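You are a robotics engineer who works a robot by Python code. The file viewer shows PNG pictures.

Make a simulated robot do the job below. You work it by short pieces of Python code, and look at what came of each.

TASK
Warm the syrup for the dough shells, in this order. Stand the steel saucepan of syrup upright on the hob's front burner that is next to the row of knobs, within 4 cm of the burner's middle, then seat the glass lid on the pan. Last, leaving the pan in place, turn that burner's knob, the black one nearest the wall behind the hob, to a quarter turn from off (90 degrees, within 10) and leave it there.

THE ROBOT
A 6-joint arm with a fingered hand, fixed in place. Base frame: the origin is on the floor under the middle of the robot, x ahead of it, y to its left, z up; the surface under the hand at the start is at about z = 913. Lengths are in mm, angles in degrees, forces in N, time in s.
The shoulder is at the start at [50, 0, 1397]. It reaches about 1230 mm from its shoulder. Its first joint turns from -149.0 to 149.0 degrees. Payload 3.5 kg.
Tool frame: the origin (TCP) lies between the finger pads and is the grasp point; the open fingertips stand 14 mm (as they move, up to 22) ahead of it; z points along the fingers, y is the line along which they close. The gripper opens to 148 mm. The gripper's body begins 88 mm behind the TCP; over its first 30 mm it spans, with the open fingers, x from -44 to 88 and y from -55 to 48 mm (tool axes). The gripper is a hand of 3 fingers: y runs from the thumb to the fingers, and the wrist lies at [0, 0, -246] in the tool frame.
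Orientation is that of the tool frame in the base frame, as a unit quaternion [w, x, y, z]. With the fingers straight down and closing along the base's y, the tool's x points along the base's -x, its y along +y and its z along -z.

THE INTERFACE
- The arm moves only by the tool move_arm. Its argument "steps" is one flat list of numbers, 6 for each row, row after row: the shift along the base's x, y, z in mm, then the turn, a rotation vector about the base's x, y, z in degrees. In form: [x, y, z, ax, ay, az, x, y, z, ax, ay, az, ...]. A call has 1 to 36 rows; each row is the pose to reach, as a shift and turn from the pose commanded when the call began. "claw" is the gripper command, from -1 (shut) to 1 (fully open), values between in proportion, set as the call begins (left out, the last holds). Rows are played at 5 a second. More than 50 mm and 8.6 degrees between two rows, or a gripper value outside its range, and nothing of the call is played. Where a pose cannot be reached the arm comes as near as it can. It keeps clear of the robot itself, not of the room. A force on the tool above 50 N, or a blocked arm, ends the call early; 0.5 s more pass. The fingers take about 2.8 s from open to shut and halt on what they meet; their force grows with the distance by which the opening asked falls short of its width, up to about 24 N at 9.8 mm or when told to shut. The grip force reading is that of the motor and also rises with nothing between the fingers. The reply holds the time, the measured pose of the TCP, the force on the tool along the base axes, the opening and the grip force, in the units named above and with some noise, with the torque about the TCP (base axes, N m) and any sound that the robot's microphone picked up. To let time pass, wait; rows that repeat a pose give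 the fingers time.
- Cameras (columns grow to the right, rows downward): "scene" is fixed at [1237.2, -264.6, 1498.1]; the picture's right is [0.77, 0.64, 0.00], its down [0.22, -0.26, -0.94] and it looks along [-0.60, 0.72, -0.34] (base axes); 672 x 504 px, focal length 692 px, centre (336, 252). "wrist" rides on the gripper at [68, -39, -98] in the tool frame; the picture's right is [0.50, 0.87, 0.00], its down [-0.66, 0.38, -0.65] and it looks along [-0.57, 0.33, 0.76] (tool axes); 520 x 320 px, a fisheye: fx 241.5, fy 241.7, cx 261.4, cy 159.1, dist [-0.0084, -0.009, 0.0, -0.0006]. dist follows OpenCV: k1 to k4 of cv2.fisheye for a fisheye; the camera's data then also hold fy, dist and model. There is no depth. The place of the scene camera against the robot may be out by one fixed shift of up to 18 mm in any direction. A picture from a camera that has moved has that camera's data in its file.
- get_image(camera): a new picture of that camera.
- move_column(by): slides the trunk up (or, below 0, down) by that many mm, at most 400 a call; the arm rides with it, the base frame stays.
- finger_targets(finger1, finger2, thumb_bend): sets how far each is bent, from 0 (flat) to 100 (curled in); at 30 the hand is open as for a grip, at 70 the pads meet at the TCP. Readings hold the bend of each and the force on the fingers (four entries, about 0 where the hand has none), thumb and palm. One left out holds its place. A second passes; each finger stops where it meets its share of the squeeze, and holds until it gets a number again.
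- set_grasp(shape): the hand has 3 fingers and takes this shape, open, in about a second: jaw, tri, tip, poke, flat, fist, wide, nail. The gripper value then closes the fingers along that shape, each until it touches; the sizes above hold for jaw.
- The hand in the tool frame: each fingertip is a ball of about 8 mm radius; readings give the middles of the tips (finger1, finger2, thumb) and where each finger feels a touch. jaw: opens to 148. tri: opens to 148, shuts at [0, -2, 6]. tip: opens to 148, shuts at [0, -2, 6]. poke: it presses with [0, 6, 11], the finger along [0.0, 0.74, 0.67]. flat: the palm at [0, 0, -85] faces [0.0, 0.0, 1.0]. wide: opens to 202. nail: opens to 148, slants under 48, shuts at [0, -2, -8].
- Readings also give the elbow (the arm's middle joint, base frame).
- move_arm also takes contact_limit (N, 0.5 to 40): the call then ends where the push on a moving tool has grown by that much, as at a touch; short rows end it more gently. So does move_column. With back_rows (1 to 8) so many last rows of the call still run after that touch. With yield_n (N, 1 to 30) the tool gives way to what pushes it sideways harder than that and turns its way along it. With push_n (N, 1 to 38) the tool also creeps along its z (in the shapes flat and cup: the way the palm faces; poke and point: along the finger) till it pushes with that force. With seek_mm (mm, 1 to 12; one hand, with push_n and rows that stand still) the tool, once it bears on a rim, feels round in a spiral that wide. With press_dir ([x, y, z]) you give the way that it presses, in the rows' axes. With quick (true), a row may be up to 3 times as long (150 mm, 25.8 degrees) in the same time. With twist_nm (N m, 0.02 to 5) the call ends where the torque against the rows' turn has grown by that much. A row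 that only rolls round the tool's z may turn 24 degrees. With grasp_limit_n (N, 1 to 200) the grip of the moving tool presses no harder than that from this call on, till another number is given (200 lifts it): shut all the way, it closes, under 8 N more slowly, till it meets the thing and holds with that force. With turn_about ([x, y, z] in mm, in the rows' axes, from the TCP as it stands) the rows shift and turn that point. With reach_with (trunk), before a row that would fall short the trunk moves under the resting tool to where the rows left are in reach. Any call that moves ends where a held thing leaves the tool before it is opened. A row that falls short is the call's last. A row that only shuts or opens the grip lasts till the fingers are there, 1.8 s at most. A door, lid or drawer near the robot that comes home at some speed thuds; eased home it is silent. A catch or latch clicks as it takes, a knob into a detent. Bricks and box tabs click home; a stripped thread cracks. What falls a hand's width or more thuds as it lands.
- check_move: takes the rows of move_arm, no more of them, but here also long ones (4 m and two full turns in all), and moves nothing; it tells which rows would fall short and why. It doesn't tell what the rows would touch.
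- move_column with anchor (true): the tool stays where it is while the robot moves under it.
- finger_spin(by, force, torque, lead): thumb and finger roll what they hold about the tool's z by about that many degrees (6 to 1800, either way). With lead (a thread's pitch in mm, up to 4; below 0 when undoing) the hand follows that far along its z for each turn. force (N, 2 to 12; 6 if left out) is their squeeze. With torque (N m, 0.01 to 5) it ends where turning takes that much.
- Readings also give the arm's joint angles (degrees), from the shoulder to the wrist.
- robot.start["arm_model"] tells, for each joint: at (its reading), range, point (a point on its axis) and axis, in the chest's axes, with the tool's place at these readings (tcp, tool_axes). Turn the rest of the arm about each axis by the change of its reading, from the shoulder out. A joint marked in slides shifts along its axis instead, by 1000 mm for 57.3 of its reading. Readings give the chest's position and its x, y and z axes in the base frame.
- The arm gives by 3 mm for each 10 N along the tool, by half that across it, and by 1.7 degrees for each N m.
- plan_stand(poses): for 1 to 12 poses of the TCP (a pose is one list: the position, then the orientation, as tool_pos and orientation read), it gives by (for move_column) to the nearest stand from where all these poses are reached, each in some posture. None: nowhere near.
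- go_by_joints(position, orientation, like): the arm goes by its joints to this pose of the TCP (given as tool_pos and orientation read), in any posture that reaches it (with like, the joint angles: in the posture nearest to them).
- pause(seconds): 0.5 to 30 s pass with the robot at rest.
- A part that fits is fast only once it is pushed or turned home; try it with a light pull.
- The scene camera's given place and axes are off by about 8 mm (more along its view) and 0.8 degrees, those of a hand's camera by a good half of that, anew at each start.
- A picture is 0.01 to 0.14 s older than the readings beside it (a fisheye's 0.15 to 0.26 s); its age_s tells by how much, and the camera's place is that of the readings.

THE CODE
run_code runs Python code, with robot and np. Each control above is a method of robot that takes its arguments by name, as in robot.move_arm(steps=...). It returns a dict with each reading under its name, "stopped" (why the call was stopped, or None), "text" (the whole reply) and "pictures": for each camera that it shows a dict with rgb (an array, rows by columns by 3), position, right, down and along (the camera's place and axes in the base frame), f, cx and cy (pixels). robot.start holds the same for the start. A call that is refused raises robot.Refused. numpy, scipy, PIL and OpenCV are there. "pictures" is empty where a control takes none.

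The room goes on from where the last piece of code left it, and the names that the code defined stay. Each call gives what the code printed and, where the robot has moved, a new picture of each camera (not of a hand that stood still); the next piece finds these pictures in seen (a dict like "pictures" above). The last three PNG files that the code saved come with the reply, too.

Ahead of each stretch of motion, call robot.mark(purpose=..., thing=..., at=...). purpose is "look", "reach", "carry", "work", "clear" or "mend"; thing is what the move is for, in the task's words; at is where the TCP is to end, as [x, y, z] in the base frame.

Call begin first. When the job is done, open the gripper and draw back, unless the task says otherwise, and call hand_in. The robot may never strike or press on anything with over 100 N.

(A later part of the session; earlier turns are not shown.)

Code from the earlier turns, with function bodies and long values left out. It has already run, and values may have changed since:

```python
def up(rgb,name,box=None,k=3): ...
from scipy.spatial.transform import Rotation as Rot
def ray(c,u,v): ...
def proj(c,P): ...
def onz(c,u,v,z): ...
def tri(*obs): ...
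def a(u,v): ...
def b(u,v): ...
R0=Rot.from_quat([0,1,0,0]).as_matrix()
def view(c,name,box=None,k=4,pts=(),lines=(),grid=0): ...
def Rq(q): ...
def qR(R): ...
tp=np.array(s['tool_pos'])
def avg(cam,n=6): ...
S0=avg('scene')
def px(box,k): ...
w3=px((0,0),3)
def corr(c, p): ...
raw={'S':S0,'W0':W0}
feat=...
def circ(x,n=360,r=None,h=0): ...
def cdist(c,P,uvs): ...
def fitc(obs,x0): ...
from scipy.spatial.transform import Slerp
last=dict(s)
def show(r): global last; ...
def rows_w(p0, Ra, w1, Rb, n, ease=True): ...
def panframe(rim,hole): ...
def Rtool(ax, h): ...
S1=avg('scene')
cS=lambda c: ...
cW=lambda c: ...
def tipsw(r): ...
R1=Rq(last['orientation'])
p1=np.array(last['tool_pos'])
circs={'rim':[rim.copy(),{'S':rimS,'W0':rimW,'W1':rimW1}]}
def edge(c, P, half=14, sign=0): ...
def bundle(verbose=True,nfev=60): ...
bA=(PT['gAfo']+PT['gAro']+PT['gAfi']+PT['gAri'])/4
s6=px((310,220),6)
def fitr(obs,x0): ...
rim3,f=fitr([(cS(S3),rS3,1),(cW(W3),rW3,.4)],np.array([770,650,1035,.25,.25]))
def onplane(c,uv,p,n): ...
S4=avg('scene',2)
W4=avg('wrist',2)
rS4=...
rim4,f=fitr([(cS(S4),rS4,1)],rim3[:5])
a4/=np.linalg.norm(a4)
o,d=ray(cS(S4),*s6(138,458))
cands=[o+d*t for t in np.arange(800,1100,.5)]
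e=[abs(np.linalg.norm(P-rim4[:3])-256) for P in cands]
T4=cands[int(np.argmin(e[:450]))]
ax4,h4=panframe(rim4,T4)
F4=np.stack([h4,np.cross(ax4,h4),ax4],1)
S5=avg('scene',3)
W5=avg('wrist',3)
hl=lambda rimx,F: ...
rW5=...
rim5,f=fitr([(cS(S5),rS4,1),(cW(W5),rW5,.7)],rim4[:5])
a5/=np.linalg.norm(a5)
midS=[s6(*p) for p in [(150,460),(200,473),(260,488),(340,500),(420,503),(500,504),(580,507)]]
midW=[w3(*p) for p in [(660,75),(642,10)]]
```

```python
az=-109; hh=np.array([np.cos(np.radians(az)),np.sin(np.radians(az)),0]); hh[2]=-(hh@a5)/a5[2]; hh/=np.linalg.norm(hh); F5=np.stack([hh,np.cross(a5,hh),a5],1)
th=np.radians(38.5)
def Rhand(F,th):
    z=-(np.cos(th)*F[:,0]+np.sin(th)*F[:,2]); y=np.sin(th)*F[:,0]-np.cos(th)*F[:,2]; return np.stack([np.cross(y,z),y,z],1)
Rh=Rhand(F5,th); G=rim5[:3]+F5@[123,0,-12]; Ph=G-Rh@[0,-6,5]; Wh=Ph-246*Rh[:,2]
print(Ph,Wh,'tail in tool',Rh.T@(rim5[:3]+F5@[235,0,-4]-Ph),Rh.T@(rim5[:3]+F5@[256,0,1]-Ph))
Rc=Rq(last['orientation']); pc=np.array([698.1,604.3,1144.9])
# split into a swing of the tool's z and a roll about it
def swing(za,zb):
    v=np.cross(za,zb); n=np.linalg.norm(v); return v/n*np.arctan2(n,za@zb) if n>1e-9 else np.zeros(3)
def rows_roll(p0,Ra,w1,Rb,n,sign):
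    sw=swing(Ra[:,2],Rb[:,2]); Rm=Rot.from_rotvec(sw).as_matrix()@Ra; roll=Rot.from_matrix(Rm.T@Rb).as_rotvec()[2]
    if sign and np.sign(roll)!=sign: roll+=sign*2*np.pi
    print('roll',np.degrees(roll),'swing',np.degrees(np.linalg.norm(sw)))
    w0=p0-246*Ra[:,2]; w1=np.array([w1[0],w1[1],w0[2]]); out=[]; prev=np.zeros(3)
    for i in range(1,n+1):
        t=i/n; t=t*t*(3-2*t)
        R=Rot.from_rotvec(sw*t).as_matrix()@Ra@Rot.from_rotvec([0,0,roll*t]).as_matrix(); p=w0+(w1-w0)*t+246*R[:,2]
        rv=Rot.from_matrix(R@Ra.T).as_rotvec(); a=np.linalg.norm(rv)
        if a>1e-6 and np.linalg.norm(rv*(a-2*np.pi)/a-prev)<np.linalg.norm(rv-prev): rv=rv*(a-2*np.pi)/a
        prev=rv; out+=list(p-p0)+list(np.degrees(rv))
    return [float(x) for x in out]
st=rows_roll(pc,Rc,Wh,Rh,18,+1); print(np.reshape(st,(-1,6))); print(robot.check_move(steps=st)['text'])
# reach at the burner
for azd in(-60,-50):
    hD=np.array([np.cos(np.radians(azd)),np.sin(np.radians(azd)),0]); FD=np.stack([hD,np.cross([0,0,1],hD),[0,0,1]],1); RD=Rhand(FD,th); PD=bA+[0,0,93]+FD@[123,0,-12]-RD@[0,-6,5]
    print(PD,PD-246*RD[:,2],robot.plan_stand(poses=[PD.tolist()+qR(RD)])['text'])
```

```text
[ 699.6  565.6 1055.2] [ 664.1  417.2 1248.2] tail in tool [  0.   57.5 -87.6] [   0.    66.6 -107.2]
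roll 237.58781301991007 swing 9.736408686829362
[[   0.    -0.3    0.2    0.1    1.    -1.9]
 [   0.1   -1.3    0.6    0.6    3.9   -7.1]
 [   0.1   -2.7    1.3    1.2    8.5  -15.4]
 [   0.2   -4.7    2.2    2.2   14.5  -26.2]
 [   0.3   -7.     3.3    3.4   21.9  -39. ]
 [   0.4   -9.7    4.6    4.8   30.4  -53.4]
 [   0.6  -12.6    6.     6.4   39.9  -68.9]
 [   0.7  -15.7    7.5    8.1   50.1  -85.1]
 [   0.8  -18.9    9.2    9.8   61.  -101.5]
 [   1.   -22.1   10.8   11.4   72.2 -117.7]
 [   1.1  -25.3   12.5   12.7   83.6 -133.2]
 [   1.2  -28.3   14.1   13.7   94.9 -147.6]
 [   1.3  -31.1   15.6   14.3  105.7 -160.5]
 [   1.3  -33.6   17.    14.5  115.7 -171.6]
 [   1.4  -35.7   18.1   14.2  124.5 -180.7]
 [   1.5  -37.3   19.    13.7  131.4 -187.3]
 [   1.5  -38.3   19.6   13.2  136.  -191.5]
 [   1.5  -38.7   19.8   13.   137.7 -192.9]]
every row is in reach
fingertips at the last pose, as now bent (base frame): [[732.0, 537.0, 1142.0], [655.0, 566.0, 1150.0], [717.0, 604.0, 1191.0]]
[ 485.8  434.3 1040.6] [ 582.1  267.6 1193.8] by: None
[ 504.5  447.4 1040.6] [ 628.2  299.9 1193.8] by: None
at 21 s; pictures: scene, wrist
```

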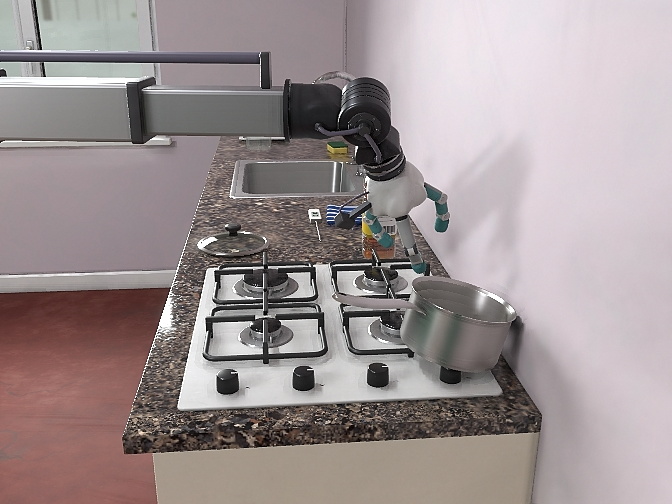

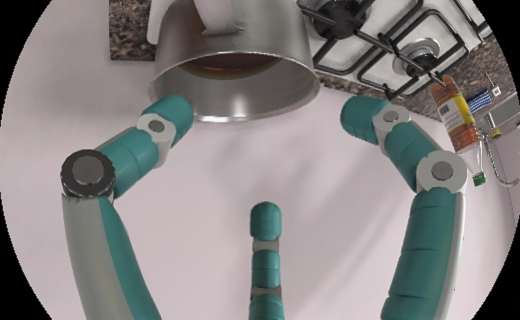

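```python
def rel_rows(p0,R0_,poses):
    out=[]; prev=np.zeros(3)
    for p,R in poses:
        rv=Rot.from_matrix(R@R0_.T).as_rotvec(); a=np.linalg.norm(rv)
        if a>1e-6 and np.linalg.norm(rv*(a-2*np.pi)/a-prev)<np.linalg.norm(rv-prev): rv=rv*(a-2*np.pi)/a
        prev=rv; out+=list(p-p0)+list(np.degrees(rv))
    return [float(x) for x in out]
wz=(pc-246*Rc[:,2])[2]
A=np.reshape(st,(-1,6)); poses=[(pc+a_[:3],Rot.from_rotvec(np.radians(a_[3:])).as_matrix()@Rc) for a_ in A[2::3]]
azd=-55;hD=np.array([np.cos(np.radians(azd)),np.sin(np.radians(azd)),0]); FD=np.stack([hD,np.cross([0,0,1],hD),[0,0,1]],1); RD=Rhand(FD,th); PD=bA+[0,0,93]+FD@[123,0,-12]-RD@[0,-6,5]; WD=PD-246*RD[:,2]
sl=Slerp([0,1],Rot.from_matrix([Rh,RD]))
for t in np.linspace(.1,1,10):
    R=sl(t).as_matrix(); w=Wh+(WD-Wh)*t; w[2]=wz; poses.append((w+246*R[:,2],R))
print(robot.check_move(steps=rel_rows(pc,Rc,poses))['text'])
def ik(p,R):
    w=p-246*R[:,2]; az=np.arctan2(w[1],w[0]-50); e=np.array([np.cos(az),np.sin(az),0]); l=np.array([-e[1],e[0],0]); z=R[:,2]
    j6=-np.degrees(np.arccos(z@e)); j5=np.degrees(np.arctan2(z@l,-z[2])); u=e-(e@z)*z; u/=np.linalg.norm(u)
    j7=np.degrees(np.arctan2(R[:,1]@np.cross(z,u),R[:,1]@u)); return np.array([-np.degrees(az),np.hypot(w[0]-50,w[1]),j5,j6,j7])
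print(ik(pc,Rc),last['joint angles'])
for p,R in poses: print(ik(p,R))
```

```text
every row is in reach
fingertips at the last pose, as now bent (base frame): [[536.0, 456.0, 1183.0], [468.0, 408.0, 1183.0], [476.0, 469.0, 1240.0]]
[-37.  800.1  23.6 -70.8 -94.2] [-37.0, 0.0, 11.0, 9.6, 23.6, -70.8, -94.2]
[-36.8 795.8  23.9 -70.1 -76.8]
[-36.3 785.   24.6 -68.6 -33.5]
[-35.6 771.   25.7 -66.7  22.8]
[-35.  757.2  26.8 -64.7  79. ]
[-34.4 746.6  27.7 -63.3 122.1]
[-34.2 742.4  28.  -62.7 139.4]
[-33.6 730.1  31.9 -64.8 132.9]
[-32.9 717.8  35.5 -67.2 126.7]
[-32.3 705.7  38.7 -70.  120.8]
[-31.6 693.6  41.5 -73.1 115.1]
[-30.9 681.7  44.  -76.5 109.7]
[-30.2 669.8  46.1 -80.1 104.5]
[-29.4 658.1  47.9 -83.9  99.4]
[-28.6 646.5  49.3 -87.9  94.5]
[-27.8 635.   50.4 -92.   89.7]
[-27.  623.6  51.2 -96.3  85. ]
at 21 s; pictures: scene, wrist
```

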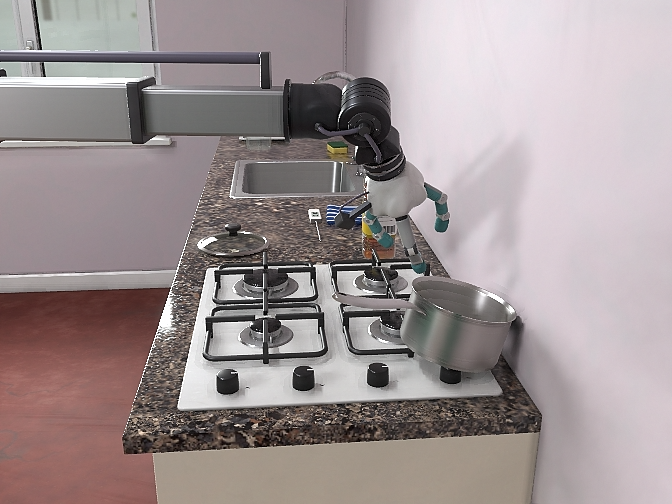

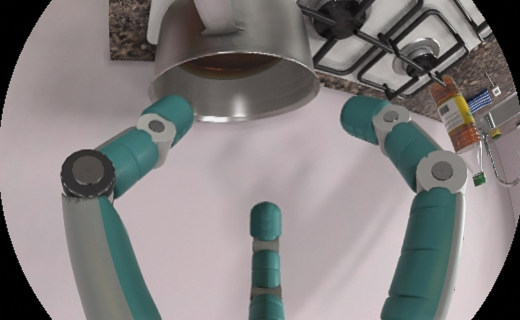

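```python
robot.mark(purpose='reach',thing='handle of the steel saucepan',at=Ph.tolist())
r=show(robot.move_arm(steps=st,claw=-0.36,quick=True))
print(np.degrees(Rot.from_matrix(Rq(r['orientation'])@Rh.T).as_rotvec()),np.array(r['tool_pos'])-Ph)
if not r['stopped'] and np.linalg.norm((np.array(r['tool_pos'])-Ph)[:2])<4:
    r=show(robot.move_column(by=-65)); r=show(robot.pause(seconds=0.5))
S6=avg('scene',3);W6=avg('wrist',3)
HL=lambda c,F:[c+F@np.array([t,0,z]) for t,z in[(85,-12),(115,-12),(150,-12),(190,-11),(220,-7),(255,0)]]
view(cW(W6),'b.png',None,3,lines=[circ(rim5),HL(rim5[:3],F5)],pts=tipsw(last),grid=20)
view(cS(S6),'a.png',(290,170,540,400),5,lines=[circ(rim5),HL(rim5[:3],F5)],pts=tipsw(last),grid=10)
```

```text
stopped None | time 24.7 | tool_pos [701.3, 566.4, 1165.2] | orientation [-0.329, 0.926, -0.182, 0.014] | contact_force [-0.6, 0.8, 0.4] | ft_torque [0.02, 0.01, -0.02] | width 65.1 | grasp_force 0.0 | bend [53.0, 53.0, 52.0] | finger forces [0.0, 0.0, 0.0, 0.1, 0.0, 0.1] | fingertips [[35.2, 19.8, 5.8], [-34.6, 20.5, 5.9], [0.0, -39.6, 5.8]] | joint angles [-34.2, 0.0, 9.3, 8.1, 28.2, -62.6, 139.3] | chest position [0.8, 0.3, 1357.4] | 
["joints allow a turn about the tool's z of: [30.0, -310.0]"]
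[ 0.1 -0.  -0.1] [  1.7   0.8 110. ]
stopped None | time 26.1 | tool_pos [699.6, 567.7, 1099.5] | orientation [-0.329, 0.927, -0.181, 0.015] | contact_force [0.1, 0.4, 0.4] | ft_torque [0.0, -0.01, -0.02] | width 65.1 | grasp_force 0.0 | bend [53.0, 53.0, 52.0] | finger forces [0.0, 0.1, 0.0, 0.1, 0.0, 0.1] | fingertips [[35.2, 19.8, 5.8], [-34.6, 20.5, 5.9], [0.0, -39.6, 5.8]] | joint angles [-34.2, 0.0, 9.3, 8.1, 28.1, -62.6, 139.3] | chest position [1.1, 0.4, 1292.7] | 
[]
stopped None | time 26.6 | tool_pos [699.6, 567.8, 1099.3] | orientation [-0.329, 0.927, -0.181, 0.015] | contact_force [0.2, -0.2, -0.4] | ft_torque [0.0, -0.04, 0.01] | width 65.1 | grasp_force 0.1 | bend [53.0, 53.0, 52.0] | finger forces [0.0, 0.1, 0.1, 0.0, 0.0, 0.1] | fingertips [[35.2, 19.8, 5.8], [-34.6, 20.5, 5.9], [0.0, -39.6, 5.8]] | joint angles [-34.2, 0.0, 9.3, 8.1, 28.0, -62.6, 139.3] | chest position [1.1, 0.5, 1292.7] | 
['mean force: [-0.21, 0.24, 0.05]']
at 27 s; pictures: scene, wrist, b.png, a.png
```

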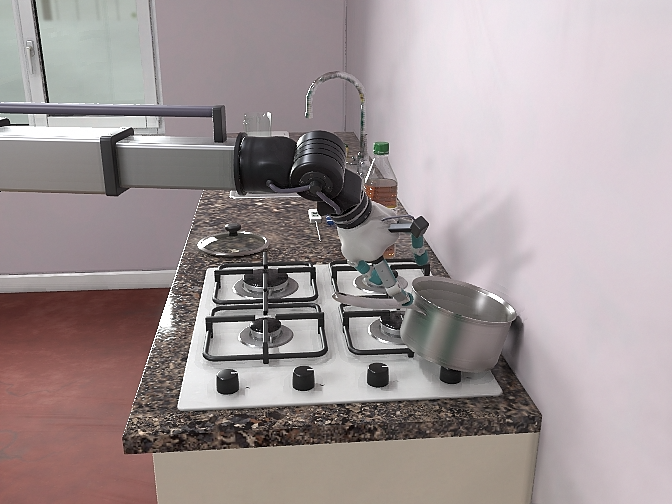

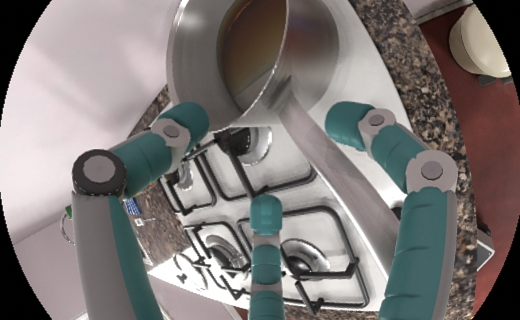

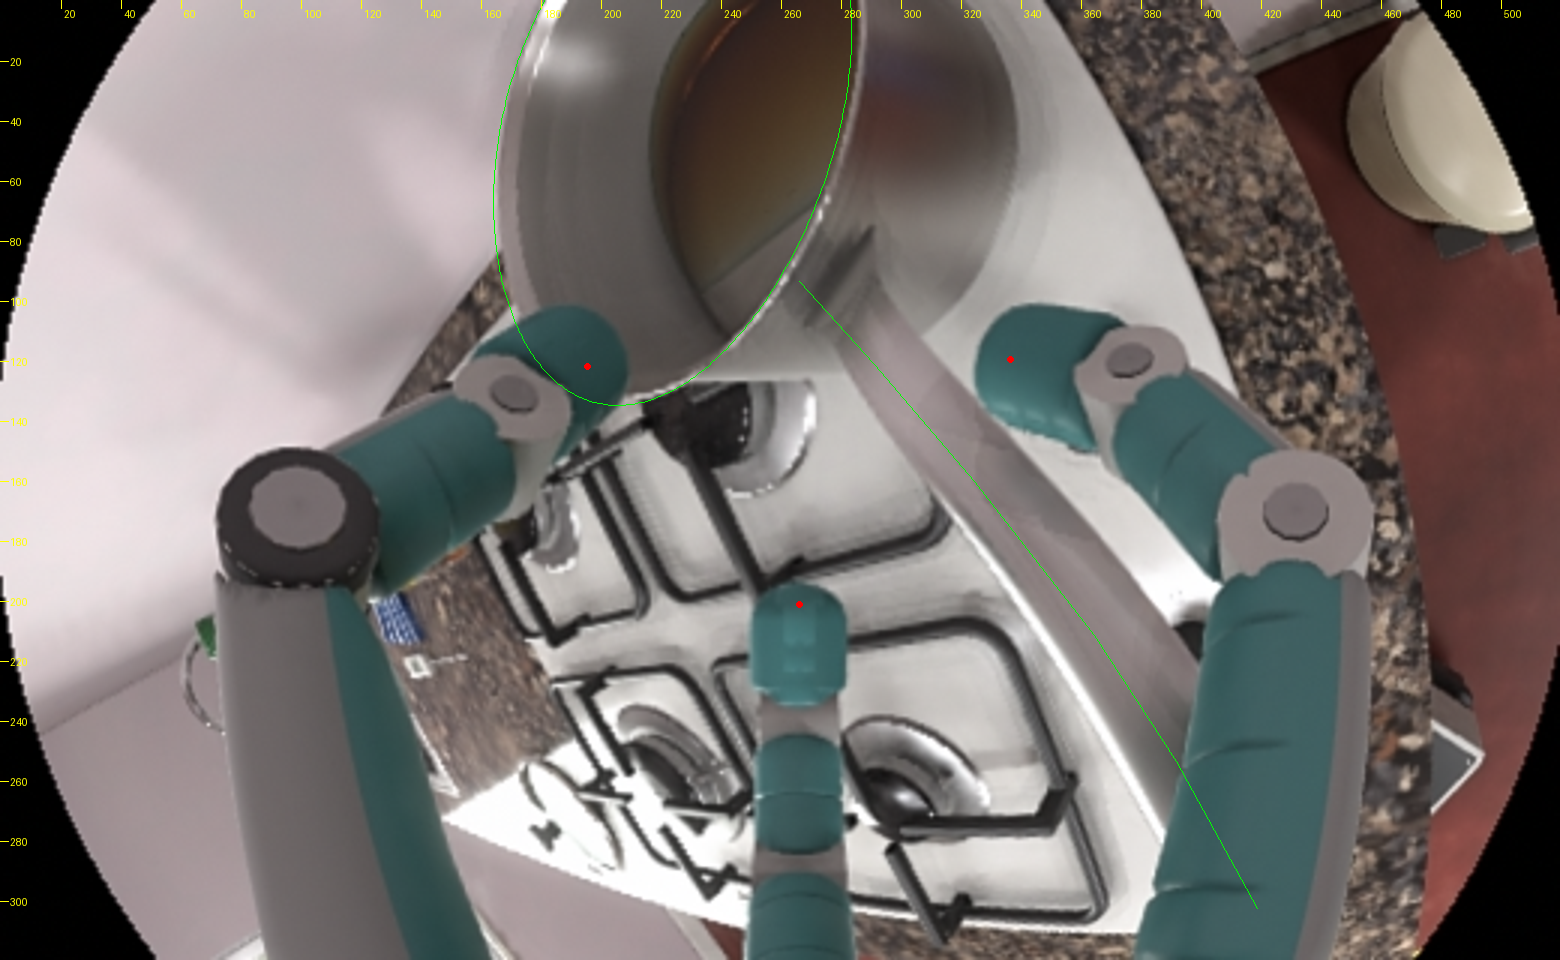

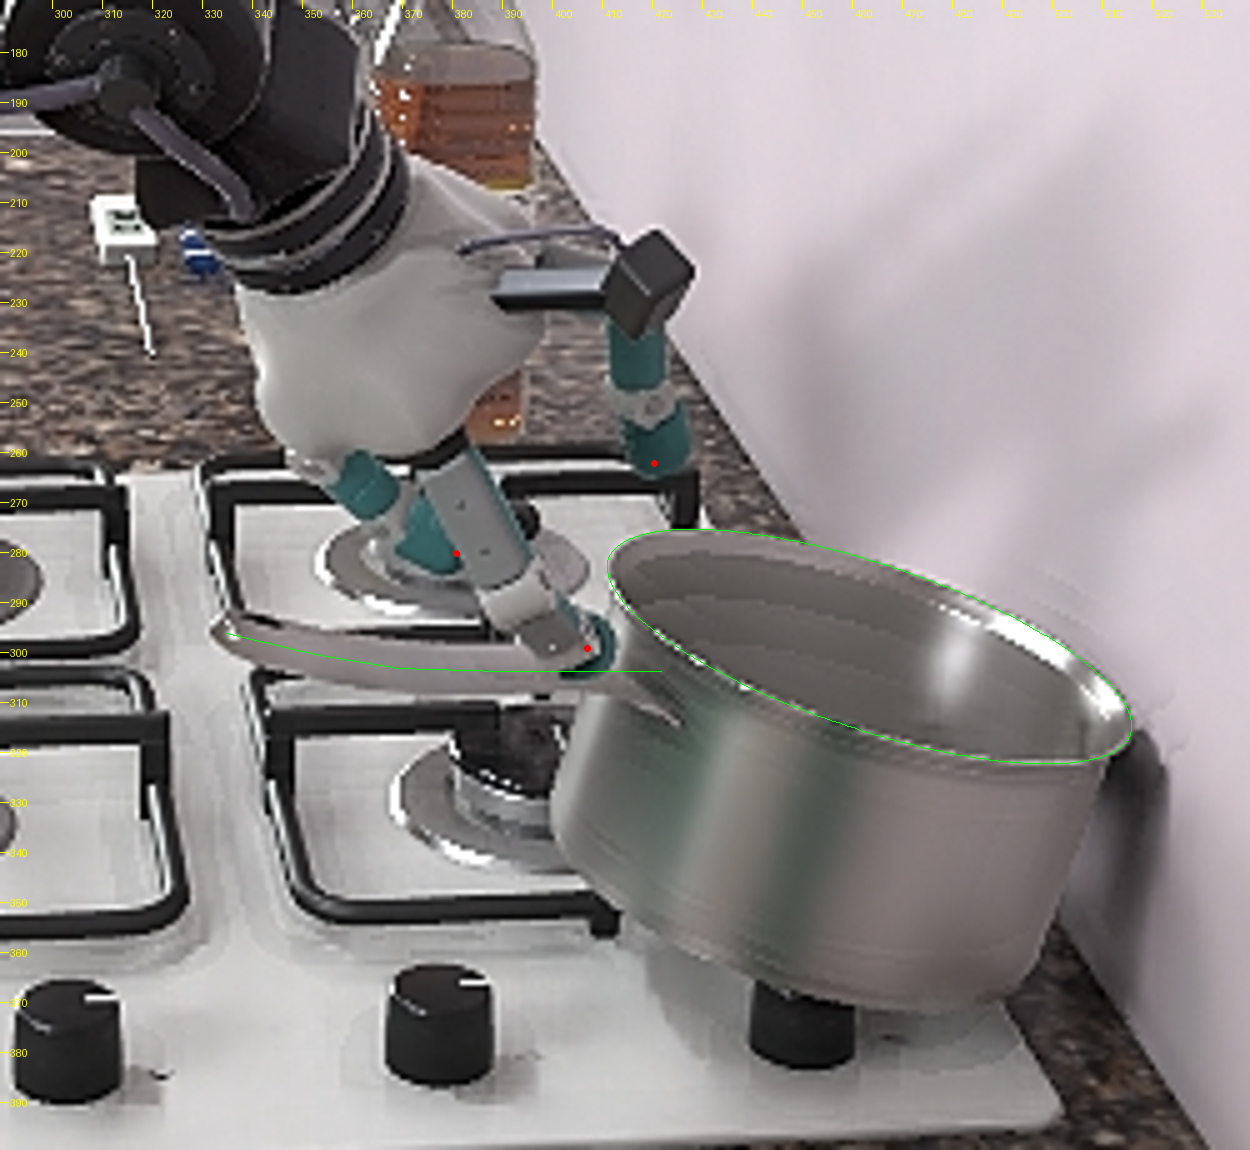

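```python
raw['W5']=W5; raw['W6']=W6
rW6=[w3(*p) for p in [(545,5),(518,70),(502,150),(499,230),(508,290),(655,400),(700,378),(745,335),(790,275),(828,200),(853,120),(866,40)]]
circs['rim5']=[rim5.copy(),{'S':rS4,'W5':rW5,'W6':rW6}]
feat['gAno']['W6']=w3(1062,826); feat['gAni']['W6']=w3(902,826); feat['gAfi']['W6']=w3(893,848); feat['gAfo']['W6']=w3(942,942)
feat['ctr']['W5']=w3(333,182); feat['gDro']['W5']=w3(1170,298); feat['gDri']['W5']=w3(1250,237); feat['gDxo']['W5']=w3(1335,260)
cal,C,PT=bundle(); rim5=circs['rim5'][0]
a5=np.r_[rim5[3:5],1]; a5/=np.linalg.norm(a5)
midW6=[w3(*p) for p in [(862,322),(915,395),(985,475),(1060,570),(1130,680)]]
R6=Rq(last['orientation']); p6=np.array([699.9,567.4,1099.6])
for az in (-111,-110,-109,-108,-107):
    hh=np.array([np.cos(np.radians(az)),np.sin(np.radians(az)),0]); hh[2]=-(hh@a5)/a5[2]; hh/=np.linalg.norm(hh); nn=np.cross(a5,hh); F=np.stack([hh,nn,a5],1)
    print(az,[ (F.T@(onplane(cS(S5),uv,rim5[:3],nn)-rim5[:3]))[[0,2]].round().tolist() for uv in midS], [(F.T@(onplane(C['W6'],uv,rim5[:3],nn)-rim5[:3]))[[0,2]].round().tolist() for uv in midW6])
```

```text
cal [8.78, -2.21, 1.49, -0.16, 0.64, 0.08, -3.33, -5.16, 3.74, -0.09, -0.06, 0.4, 6.85, 960.59, 948.59] cost 29.77385242939874 12
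{'W0': [0.15, 0.13, 0.18, -0.03, 0.01, -0.04], 'W1': [0.01, -0.52, -0.07, 0.09, -0.05, 0.21], 'W2': [-0.05, 0.11, 0.25, 0.02, 0.03, -0.01], 'W5': [-0.07, -0.02, -0.07, 0.04, 0.01, -0.11], 'W6': [-0.13, 0.08, -0.17, -0.18, -0.02, 0.08]}
rim [699.759, 596.99, 1043.161, -0.053, -0.572, 88.82] sd [0.728, 1.168, 1.676, 0.008, 0.01, 0.432] [('S', array([ 0.1,  0.3, -1. , -0.5, -0.2, -0.2, -0.2,  0.1, -0.6, -0.8, -0.4, -0.1,  0.1,  0.3,  0.4,  0.1, -0.4,  0.2,  0.3, -0.1])), ('W0', array([-0.1, -0.3, -0.3, -0.5, -0.1, -0.1, -0.1, -0.2, -0.4, -0.2,  0.5,  0.7,  0.6, -0.1, -0.2, -1.1])), ('W1', array([-0.3,  0.1,  0.3, -0.2, -0.2, -0. ,  0.2,  0.6,  0.6, -0.1, -0.1, -0. ,  0.7,  0.1, -0.5])), ('W2', array([ 0.1,  0.1,  0.1, -0.4, -0. ,  0.3, -0.4, -0. ,  0.7, -0.1, -0.2,  0.8,  0.2, -0.2, -0.9, -0.9, -0.3,  0.7,  0.9,  0.1]))]
rim5 [744.474, 686.722, 1038.89, 0.174, 0.195, 89.283] sd [0.821, 1.695, 1.895, 0.007, 0.006, 0.742] [('S', array([-0.5, -1.3, -1. , -0.7,  0.2,  0.3, -0. , -0.1, -0.2, -0. ,  0.3, -0. , -0.4, -0. , -0.1,  0.1, -0.3, -0.1])), ('W5', array([-0.4,  0.1,  0.2,  0.5,  0.3,  0.1, -1.1, -0.7,  1.6,  0. , -0.6, -0. ,  0.4,  0.5])), ('W6', array([-0.2,  0. , -0.4,  0.1,  0.7,  0.7,  0.6, -0.3, -0.2, -0.1, -0.2,  0.4]))]
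k1 [511.2 380.5 948.8] [('S', [-0.0, 0.3]), ('W0', [0.1, 0.0])]
k2 [596.1 464.2 948.5] [('S', [-0.2, 0.0]), ('W0', [0.0, 0.2])]
k3 [681.7 548.5 948.5] [('S', [-0.2, 0.0]), ('W0', [0.0, 0.3])]
hc [486.7 292.5 916.2] [('S', [-0.0, 0.1]), ('W0', [0.1, 0.0])]
gAfo [344.4 473.2 960.2] [('S', [0.1, -0.7]), ('W0', [0.0, 0.1]), ('W6', [0.3, 0.5])]
gAfi [408.7 533.7 960.6] [('S', [0.2, 0.5]), ('W0', [0.1, 0.1]), ('W6', [-0.1, 0.5])]
gAri [435.5 560.1 960.8] [('S', [-0.0, 0.8]), ('W0', [0.2, 0.0])]
gAro [496.7 623.1 960.7] [('S', [0.1, 0.3]), ('W0', [0.1, -0.1])]
gAno [497.  470.3 960.5] [('S', [-0.6, 0.6]), ('W0', [-0.3, 0.6]), ('W6', [-1.7, 0.2])]
gAni [433.6 535.5 960.5] [('S', [0.2, -0.1]), ('W0', [0.2, 0.0]), ('W6', [0.4, 0.1])]
gBno [330.9 638.1 960.4] [('S', [-0.1, -0.7]), ('W0', [-0.2, 0.0])]
gBni [274.2 696.2 960.7] [('S', [0.3, -0.1]), ('W0', [-0.1, -0.3])]
gBri [279.1 730.1 960.6] [('S', [-0.1, 0.3]), ('W0', [0.1, 0.1])]
gBro [332.7 790.5 960.6] [('S', [0.3, -0.4]), ('W0', [-0.3, -0.5])]
gCfo [522.3 647.1 960.8] [('S', [-0.0, 0.7]), ('W0', [0.3, 0.1])]
hole [604.7 401.5 932. ] [('S', [-0.1, 0.1]), ('W0', [0.1, 0.1])]
ctr [917.2 635.4 912.8] [('S', [0.1, -0.0]), ('W1', [0.2, -0.4]), ('W5', [-0.2, 0.3])]
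gDfo [358.4 812.3 960.6] [('S', [-0.0, 0.4]), ('W1', [0.1, 0.2])]
gDri [451.5 900.4 960.6] [('S', [0.1, -0.0]), ('W1', [-0.3, 0.1]), ('W5', [0.5, -0.2])]
gDro [508.8 958.6 960.7] [('W1', [0.1, -0.0]), ('W2', [0.2, -0.7]), ('W5', [-0.5, 0.6])]
gDxo [353.8 964.6 960.6] [('W1', [-0.2, 0.3]), ('W2', [-0.0, 0.2]), ('W5', [0.2, -0.6])]
-111 [[249.0, -5.0], [234.0, -8.0], [215.0, -12.0], [190.0, -15.0], [165.0, -15.0], [140.0, -15.0], [113.0, -15.0]] [[98.0, -23.0], [123.0, -20.0], [147.0, -22.0], [174.0, -23.0], [202.0, -20.0]]
-110 [[252.0, -3.0], [237.0, -6.0], [218.0, -10.0], [192.0, -13.0], [167.0, -13.0], [142.0, -13.0], [115.0, -14.0]] [[100.0, -19.0], [124.0, -15.0], [148.0, -17.0], [174.0, -17.0], [201.0, -12.0]]
-109 [[256.0, -1.0], [240.0, -4.0], [221.0, -8.0], [195.0, -11.0], [170.0, -12.0], [144.0, -12.0], [117.0, -13.0]] [[102.0, -16.0], [126.0, -11.0], [150.0, -11.0], [174.0, -11.0], [200.0, -5.0]]
-108 [[259.0, 1.0], [243.0, -2.0], [224.0, -6.0], [198.0, -10.0], [172.0, -11.0], [146.0, -11.0], [119.0, -12.0]] [[105.0, -12.0], [129.0, -6.0], [151.0, -6.0], [175.0, -4.0], [199.0, 2.0]]
-107 [[262.0, 3.0], [247.0, -0.0], [227.0, -5.0], [201.0, -8.0], [175.0, -9.0], [148.0, -10.0], [121.0, -11.0]] [[107.0, -8.0], [131.0, -1.0], [153.0, -0.0], [176.0, 2.0], [198.0, 9.0]]
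at 27 s; pictures: none, as the robot has not moved
```

```python
az=-109.2; hh=np.array([np.cos(np.radians(az)),np.sin(np.radians(az)),0]); hh[2]=-(hh@a5)/a5[2]; hh/=np.linalg.norm(hh); F5=np.stack([hh,np.cross(a5,hh),a5],1)
for sh in ([0,0,-43],[0,-3,-43],[0,-3,-45]):
    p=p6+sh; print(sh)
    for q in ([89,0,0],[112,0,-12.5],[123,0,-12],[133,0,-12],[220,0,-8],[235,0,-5],[256,0,-1]): print('  ',q,R6.T@(rim5[:3]+F5@q-p))
    print('  thumb in pan',F5.T@(p+R6@[0,-39.6,5.8]-rim5[:3]))
```

```text
[0, 0, -43]
   [89, 0, 0] [  1.8 -34.2  22.6]
   [112, 0, -12.5] [  1.7 -10.2  12.3]
   [123, 0, -12] [ 1.6 -3.8  3.3]
   [133, 0, -12] [ 1.6  2.4 -4.5]
   [220, 0, -8] [  1.3  53.1 -75.4]
   [235, 0, -5] [  1.3  60.  -89. ]
   [256, 0, -1] [   1.3   69.9 -108. ]
  thumb in pan [98.9 -1.8 14.6]
[0, -3, -43]
   [89, 0, 0] [  0.7 -36.4  24.4]
   [112, 0, -12.5] [  0.6 -12.3  14.1]
   [123, 0, -12] [ 0.6 -5.9  5.1]
   [133, 0, -12] [ 0.6  0.3 -2.7]
   [220, 0, -8] [  0.3  51.  -73.5]
   [235, 0, -5] [  0.3  57.9 -87.2]
   [256, 0, -1] [   0.2   67.7 -106.2]
  thumb in pan [101.6  -0.8  14. ]
[0, -3, -45]
   [89, 0, 0] [  0.6 -37.6  22.8]
   [112, 0, -12.5] [  0.4 -13.6  12.5]
   [123, 0, -12] [ 0.4 -7.2  3.6]
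   [133, 0, -12] [ 0.4 -1.  -4.3]
   [220, 0, -8] [  0.1  49.7 -75.1]
   [235, 0, -5] [  0.1  56.7 -88.7]
   [256, 0, -1] [   0.    66.5 -107.7]
  thumb in pan [101.2  -0.6  12.1]
at 27 s; pictures: none, as the robot has not moved
```

```python
r=show(robot.move_arm(steps=[0,-3,0,0,0,0]))
r=show(robot.move_column(by=-44,contact_limit=2))
S7=avg('scene',3);W7=avg('wrist',3)
view(cW(W7),'b.png',None,3,lines=[circ(rim5),HL(rim5[:3],F5)],pts=tipsw(last),grid=20)
view(cS(S7),'a.png',(290,210,530,400),6,lines=[circ(rim5),HL(rim5[:3],F5)],pts=tipsw(last),grid=10)
```

```text
stopped None | time 27.1 | tool_pos [698.7, 564.1, 1099.6] | orientation [-0.329, 0.927, -0.181, 0.015] | contact_force [0.4, -0.9, 0.2] | ft_torque [-0.02, 0.04, 0.02] | width 65.1 | grasp_force 0.1 | bend [53.0, 53.0, 52.0] | finger forces [0.0, 0.0, 0.0, 0.1, 0.0, 0.1] | fingertips [[35.2, 19.8, 5.8], [-34.6, 20.5, 5.9], [0.0, -39.6, 5.8]] | joint angles [-34.1, 0.0, 9.2, 8.0, 28.1, -62.7, 139.1] | chest position [1.1, 0.4, 1292.7] | 
["joints allow a turn about the tool's z of: [30.0, -310.0]"]
stopped None | time 30.3 | tool_pos [698.9, 562.2, 1056.7] | orientation [-0.329, 0.927, -0.181, 0.015] | contact_force [0.3, -1.3, 0.2] | ft_torque [-0.04, 0.0, 0.01] | width 65.1 | grasp_force 0.1 | bend [53.0, 53.0, 52.0] | finger forces [0.0, 0.1, 0.0, 0.0, 0.0, 0.0] | fingertips [[35.2, 19.8, 5.8], [-34.6, 20.5, 5.9], [0.0, -39.6, 5.8]] | joint angles [-34.1, 0.0, 9.2, 8.0, 28.1, -62.7, 139.1] | chest position [1.1, 0.1, 1250.8] | 
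[]
at 30 s; pictures: scene, wrist, b.png, a.png
```

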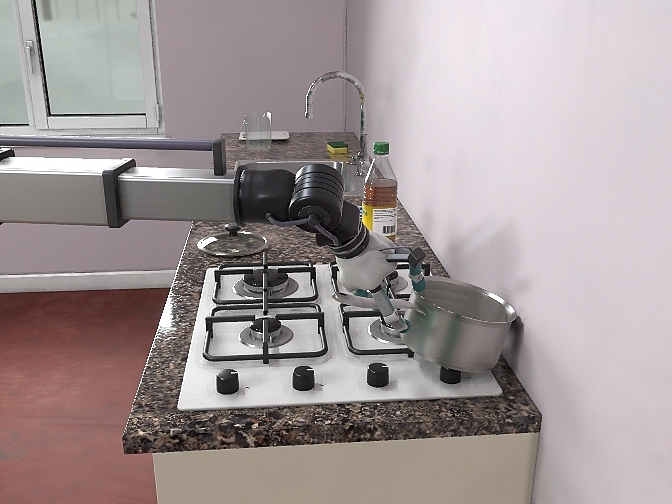

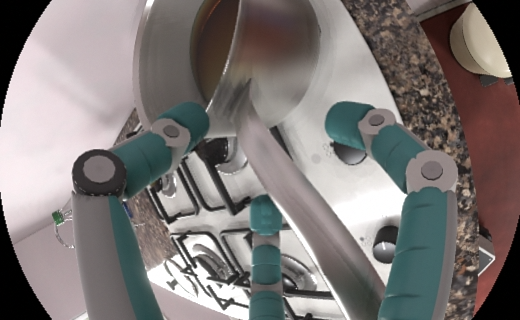

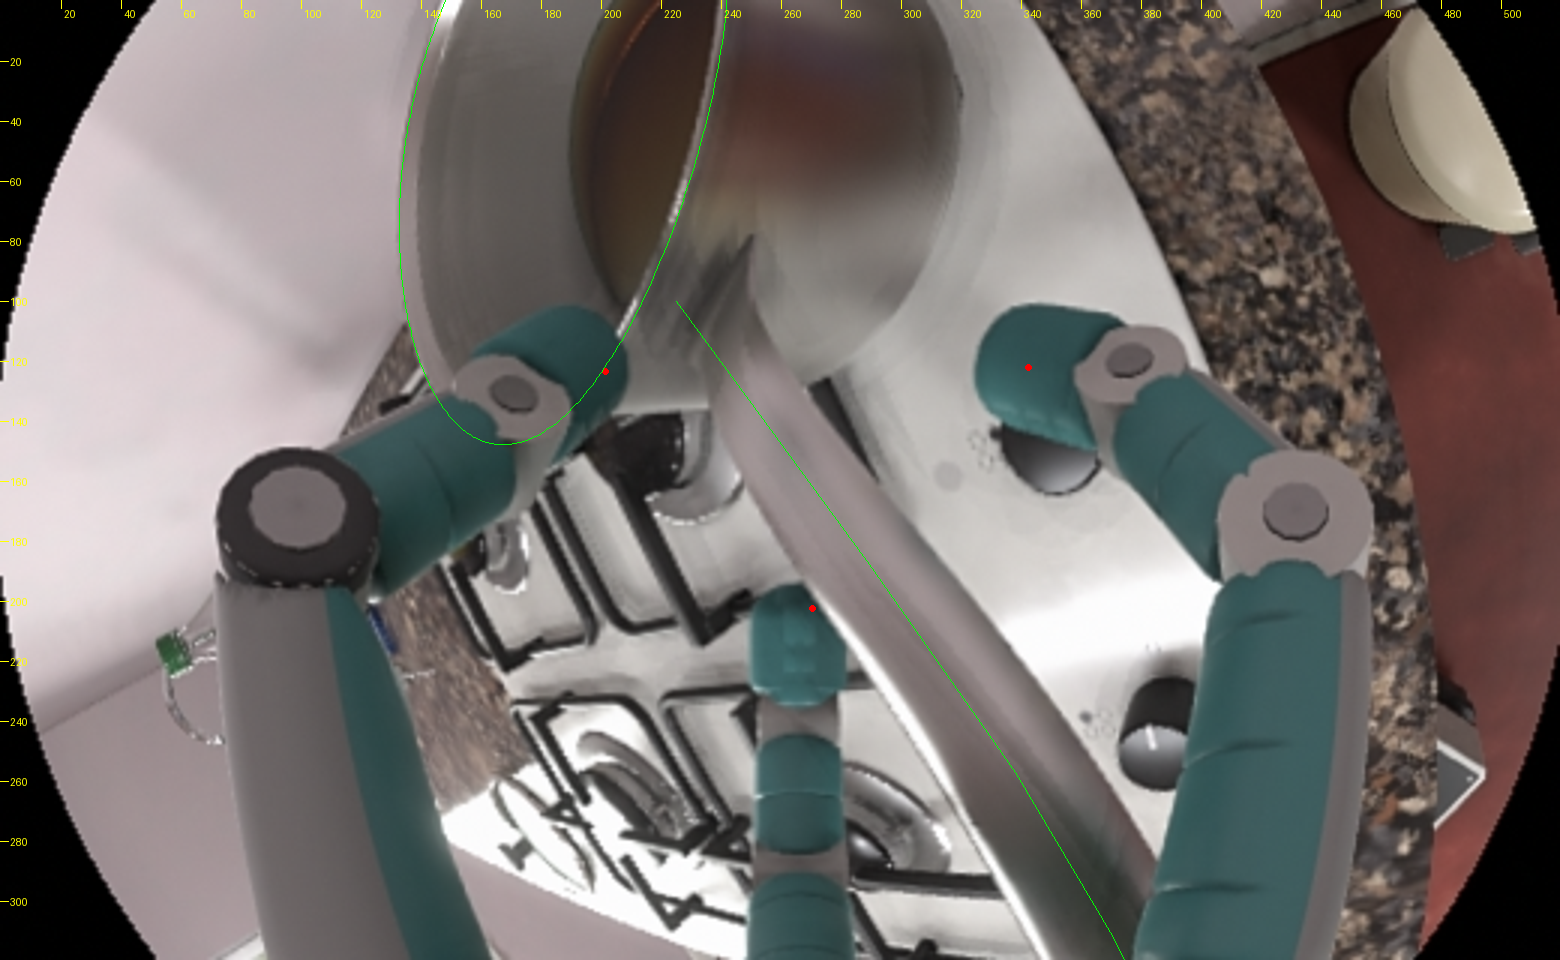

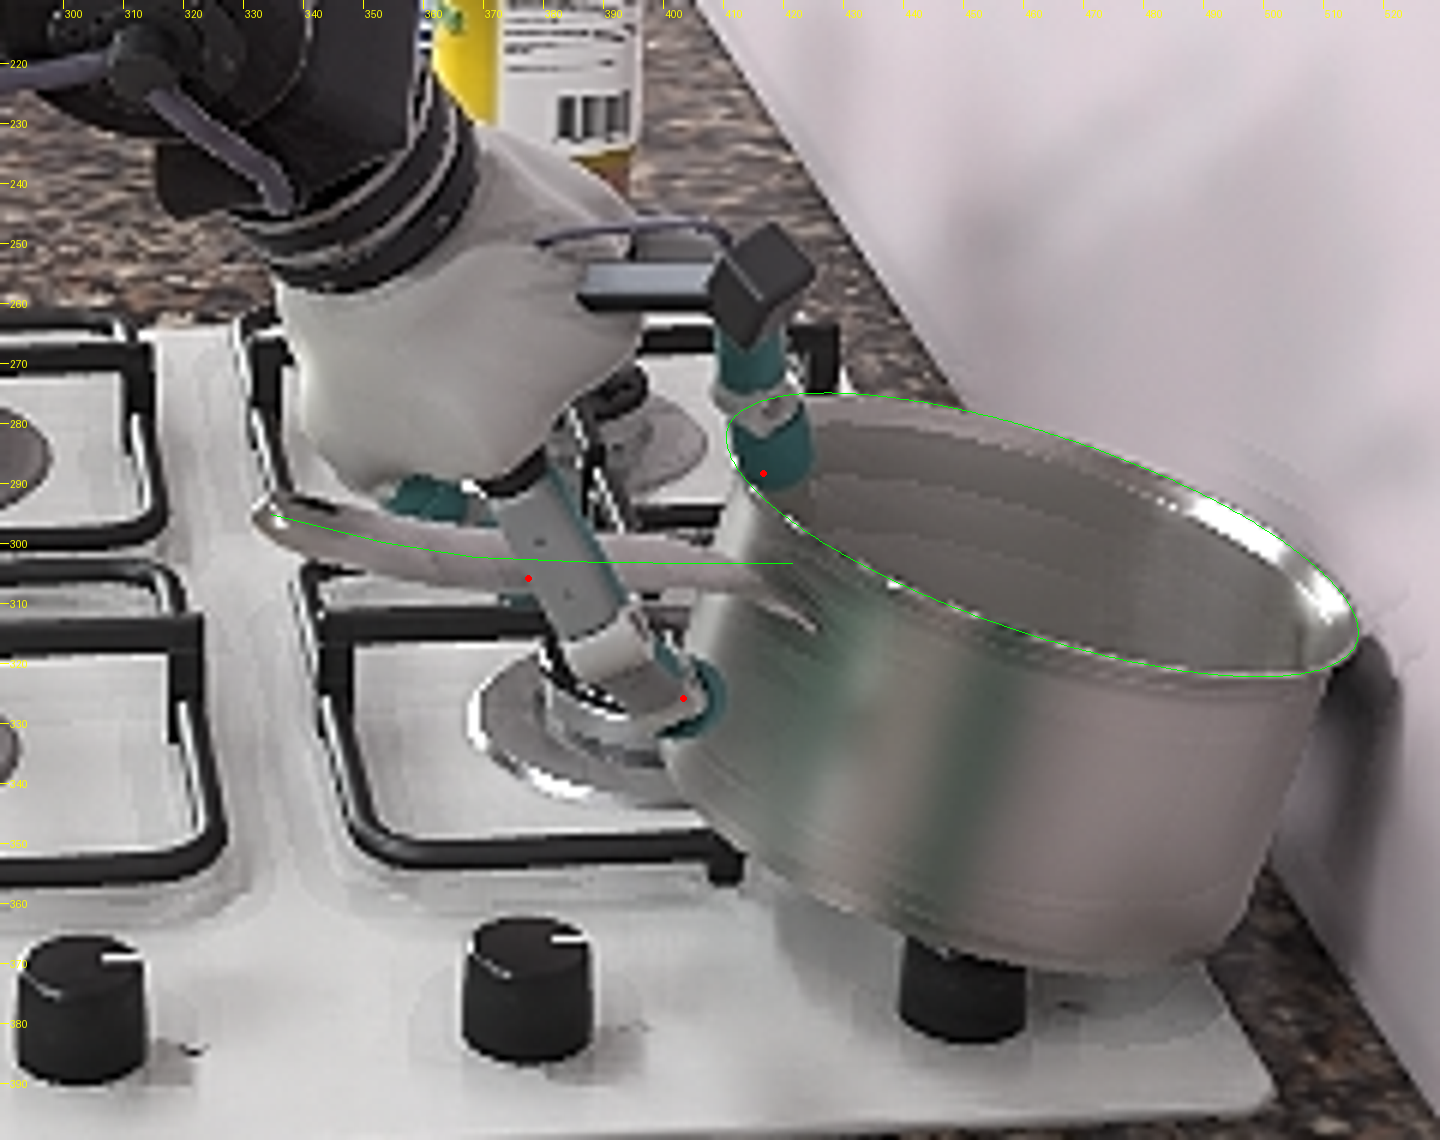

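```python
p7=np.array([699.2,563.3,1056.8]); R7=R6
T=lambda q:p7+R7@np.array(q,float)
ring=lambda r,z:[T([r*np.cos(t),r*np.sin(t),z]) for t in np.linspace(0,2*np.pi,60)]
view(cS(S7),'a.png',(320,235,430,330),12,lines=[ring(48,-88)],pts=[T([0,48,-88]),T([0,35,-88]),T([41.6,24,-88]),T([-41.6,24,-88]),T([0,-48,-88])],grid=10)
def overlay(c,p,R,name,box,k):
    T=lambda q:p+R@np.array(q,float)
    view(c,name,box,k,lines=[[T([48*np.cos(t),48*np.sin(t),-92]) for t in np.linspace(0,2*np.pi,60)]],pts=[T([48*np.cos(t),48*np.sin(t),-92]) for t in np.radians([30,150,270])],grid=10)
overlay(cS(S1),p1,R1,'b.png',(330,110,480,230),8)
overlay(cS(S0),tp,R0,'c.png',(140,120,270,230),8)
```

```text
at 30 s; pictures: a.png, b.png, c.png
```

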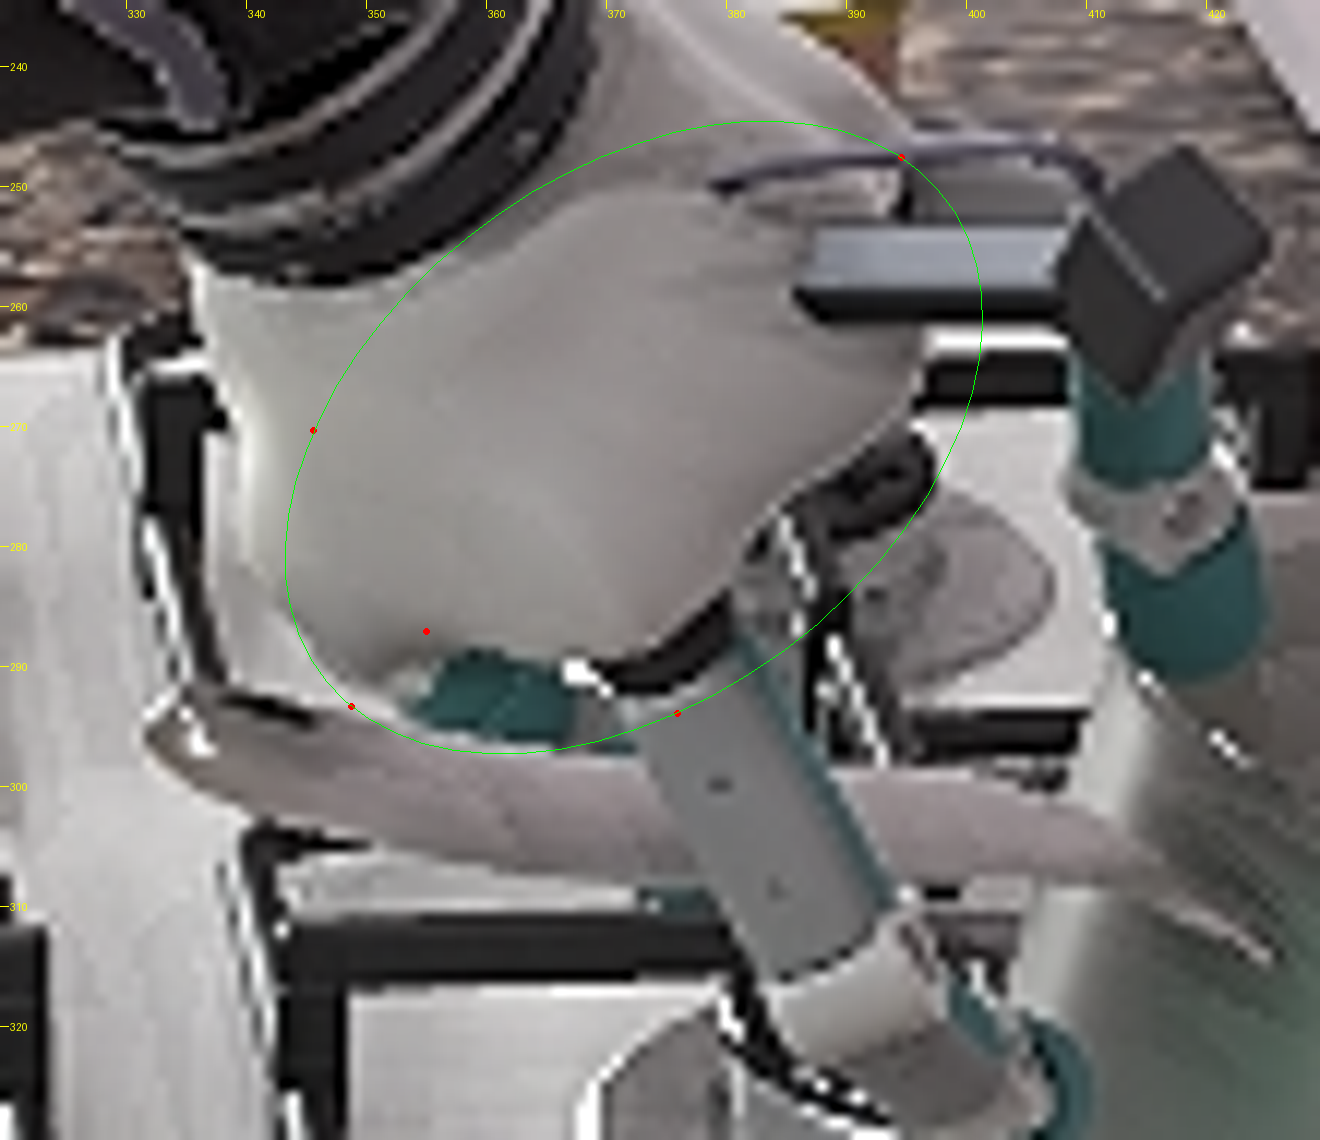

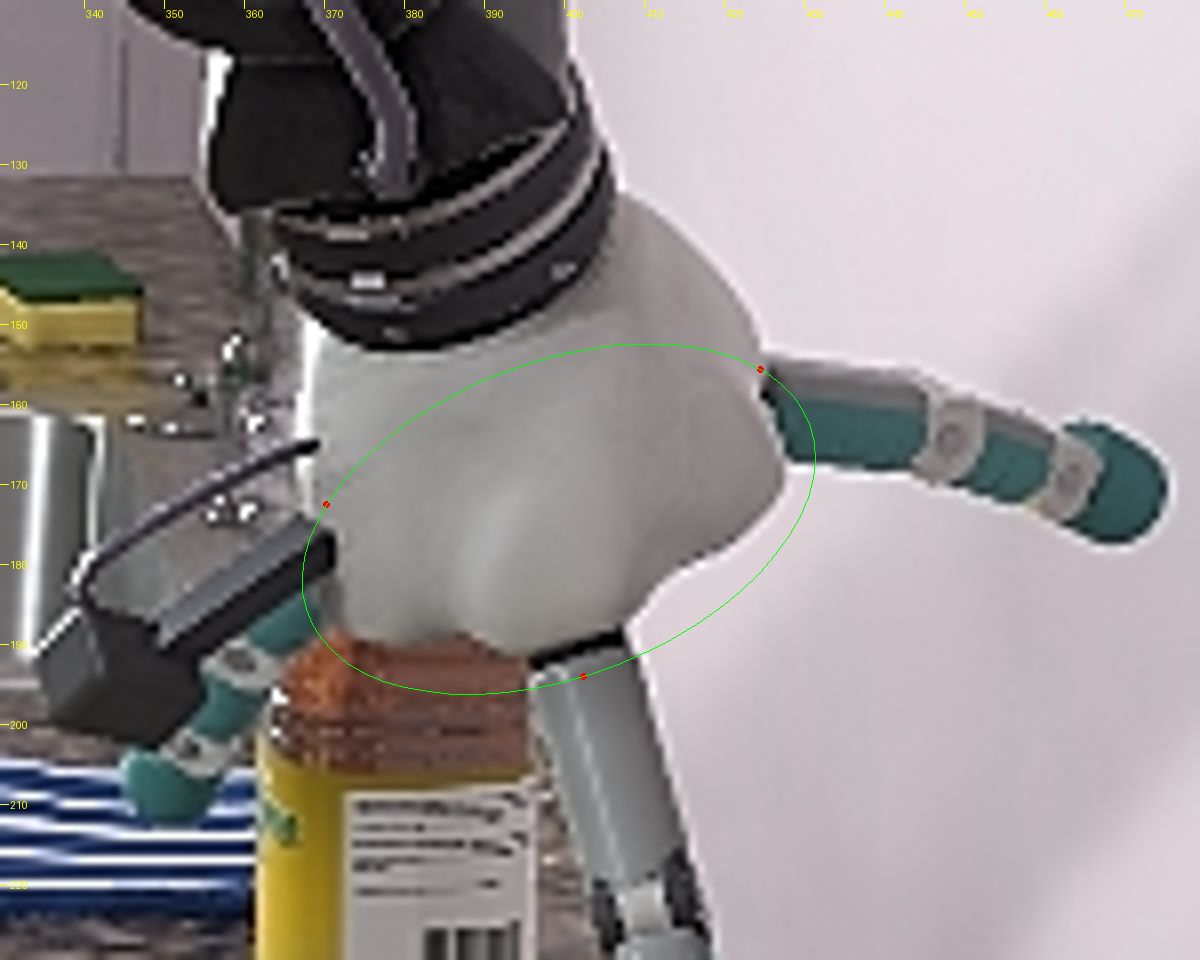

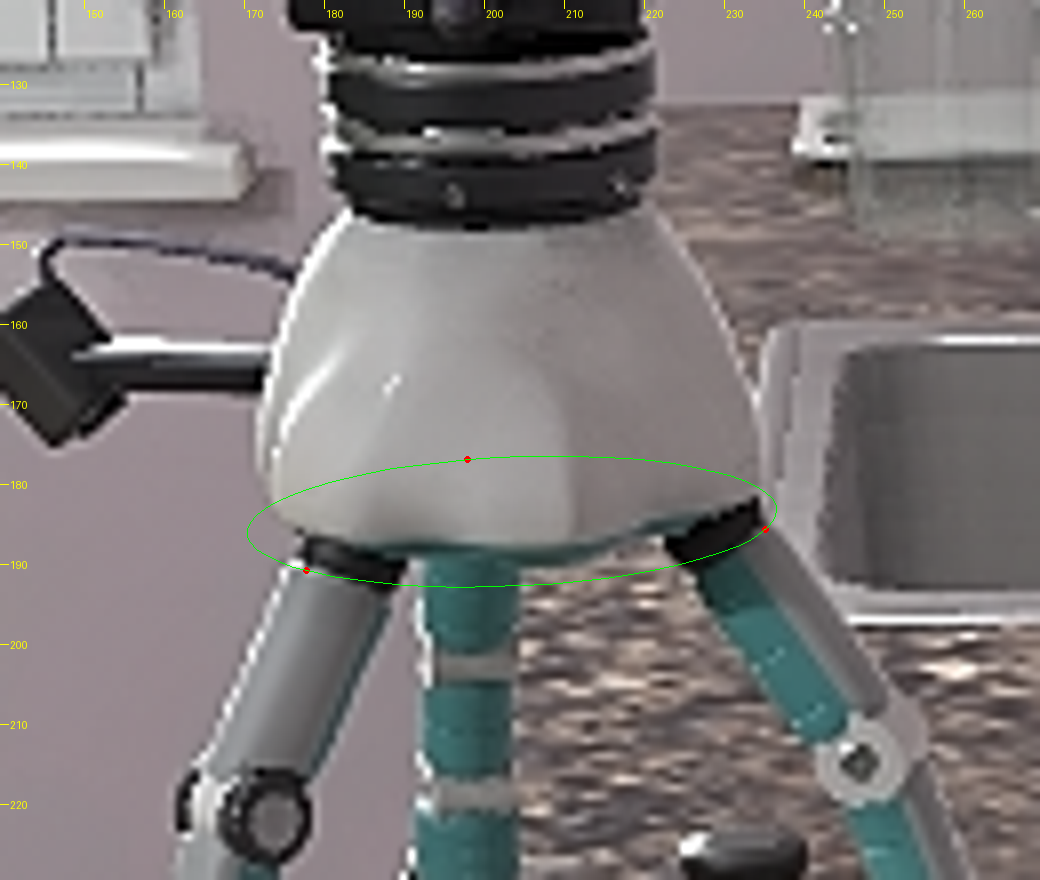

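```python
r=show(robot.move_arm(steps=[0]*6*3,claw=-1,grasp_limit_n=10))
S8=avg('scene',2);W8=avg('wrist',2)
view(cW(W8),'b.png',None,3,lines=[circ(rim5),HL(rim5[:3],F5)],pts=tipsw(last),grid=20)
view(cS(S8),'a.png',(290,210,530,400),6,lines=[circ(rim5),HL(rim5[:3],F5)],pts=tipsw(last),grid=10)
```

```text
stopped None | time 34.0 | tool_pos [699.1, 563.8, 1055.5] | orientation [-0.329, 0.927, -0.179, 0.015] | contact_force [0.6, 1.8, -1.0] | ft_torque [0.09, -0.05, 0.0] | width 14.4 | grasp_force 9.9 | bend [67.0, 68.0, 65.0] | finger forces [5.1, 5.7, 0.0, 0.0, 7.6, 0.1] | fingertips [[12.9, 8.4, 6.1], [-9.1, 5.3, 6.6], [-0.1, -15.7, 5.9]] | joint angles [-34.0, 0.0, 9.2, 8.0, 28.3, -62.6, 139.0] | chest position [0.4, 0.4, 1248.8] | 
['mean force: [0.02, 0.31, 0.06]', 'touch: [[8.1, 4.1, 3.2], [-7.5, 3.3, 2.8], [0.9, -11.7, 7.3]]', "joints allow a turn about the tool's z of: [30.0, -310.0]"]
at 34 s; pictures: scene, wrist, b.png, a.png
```

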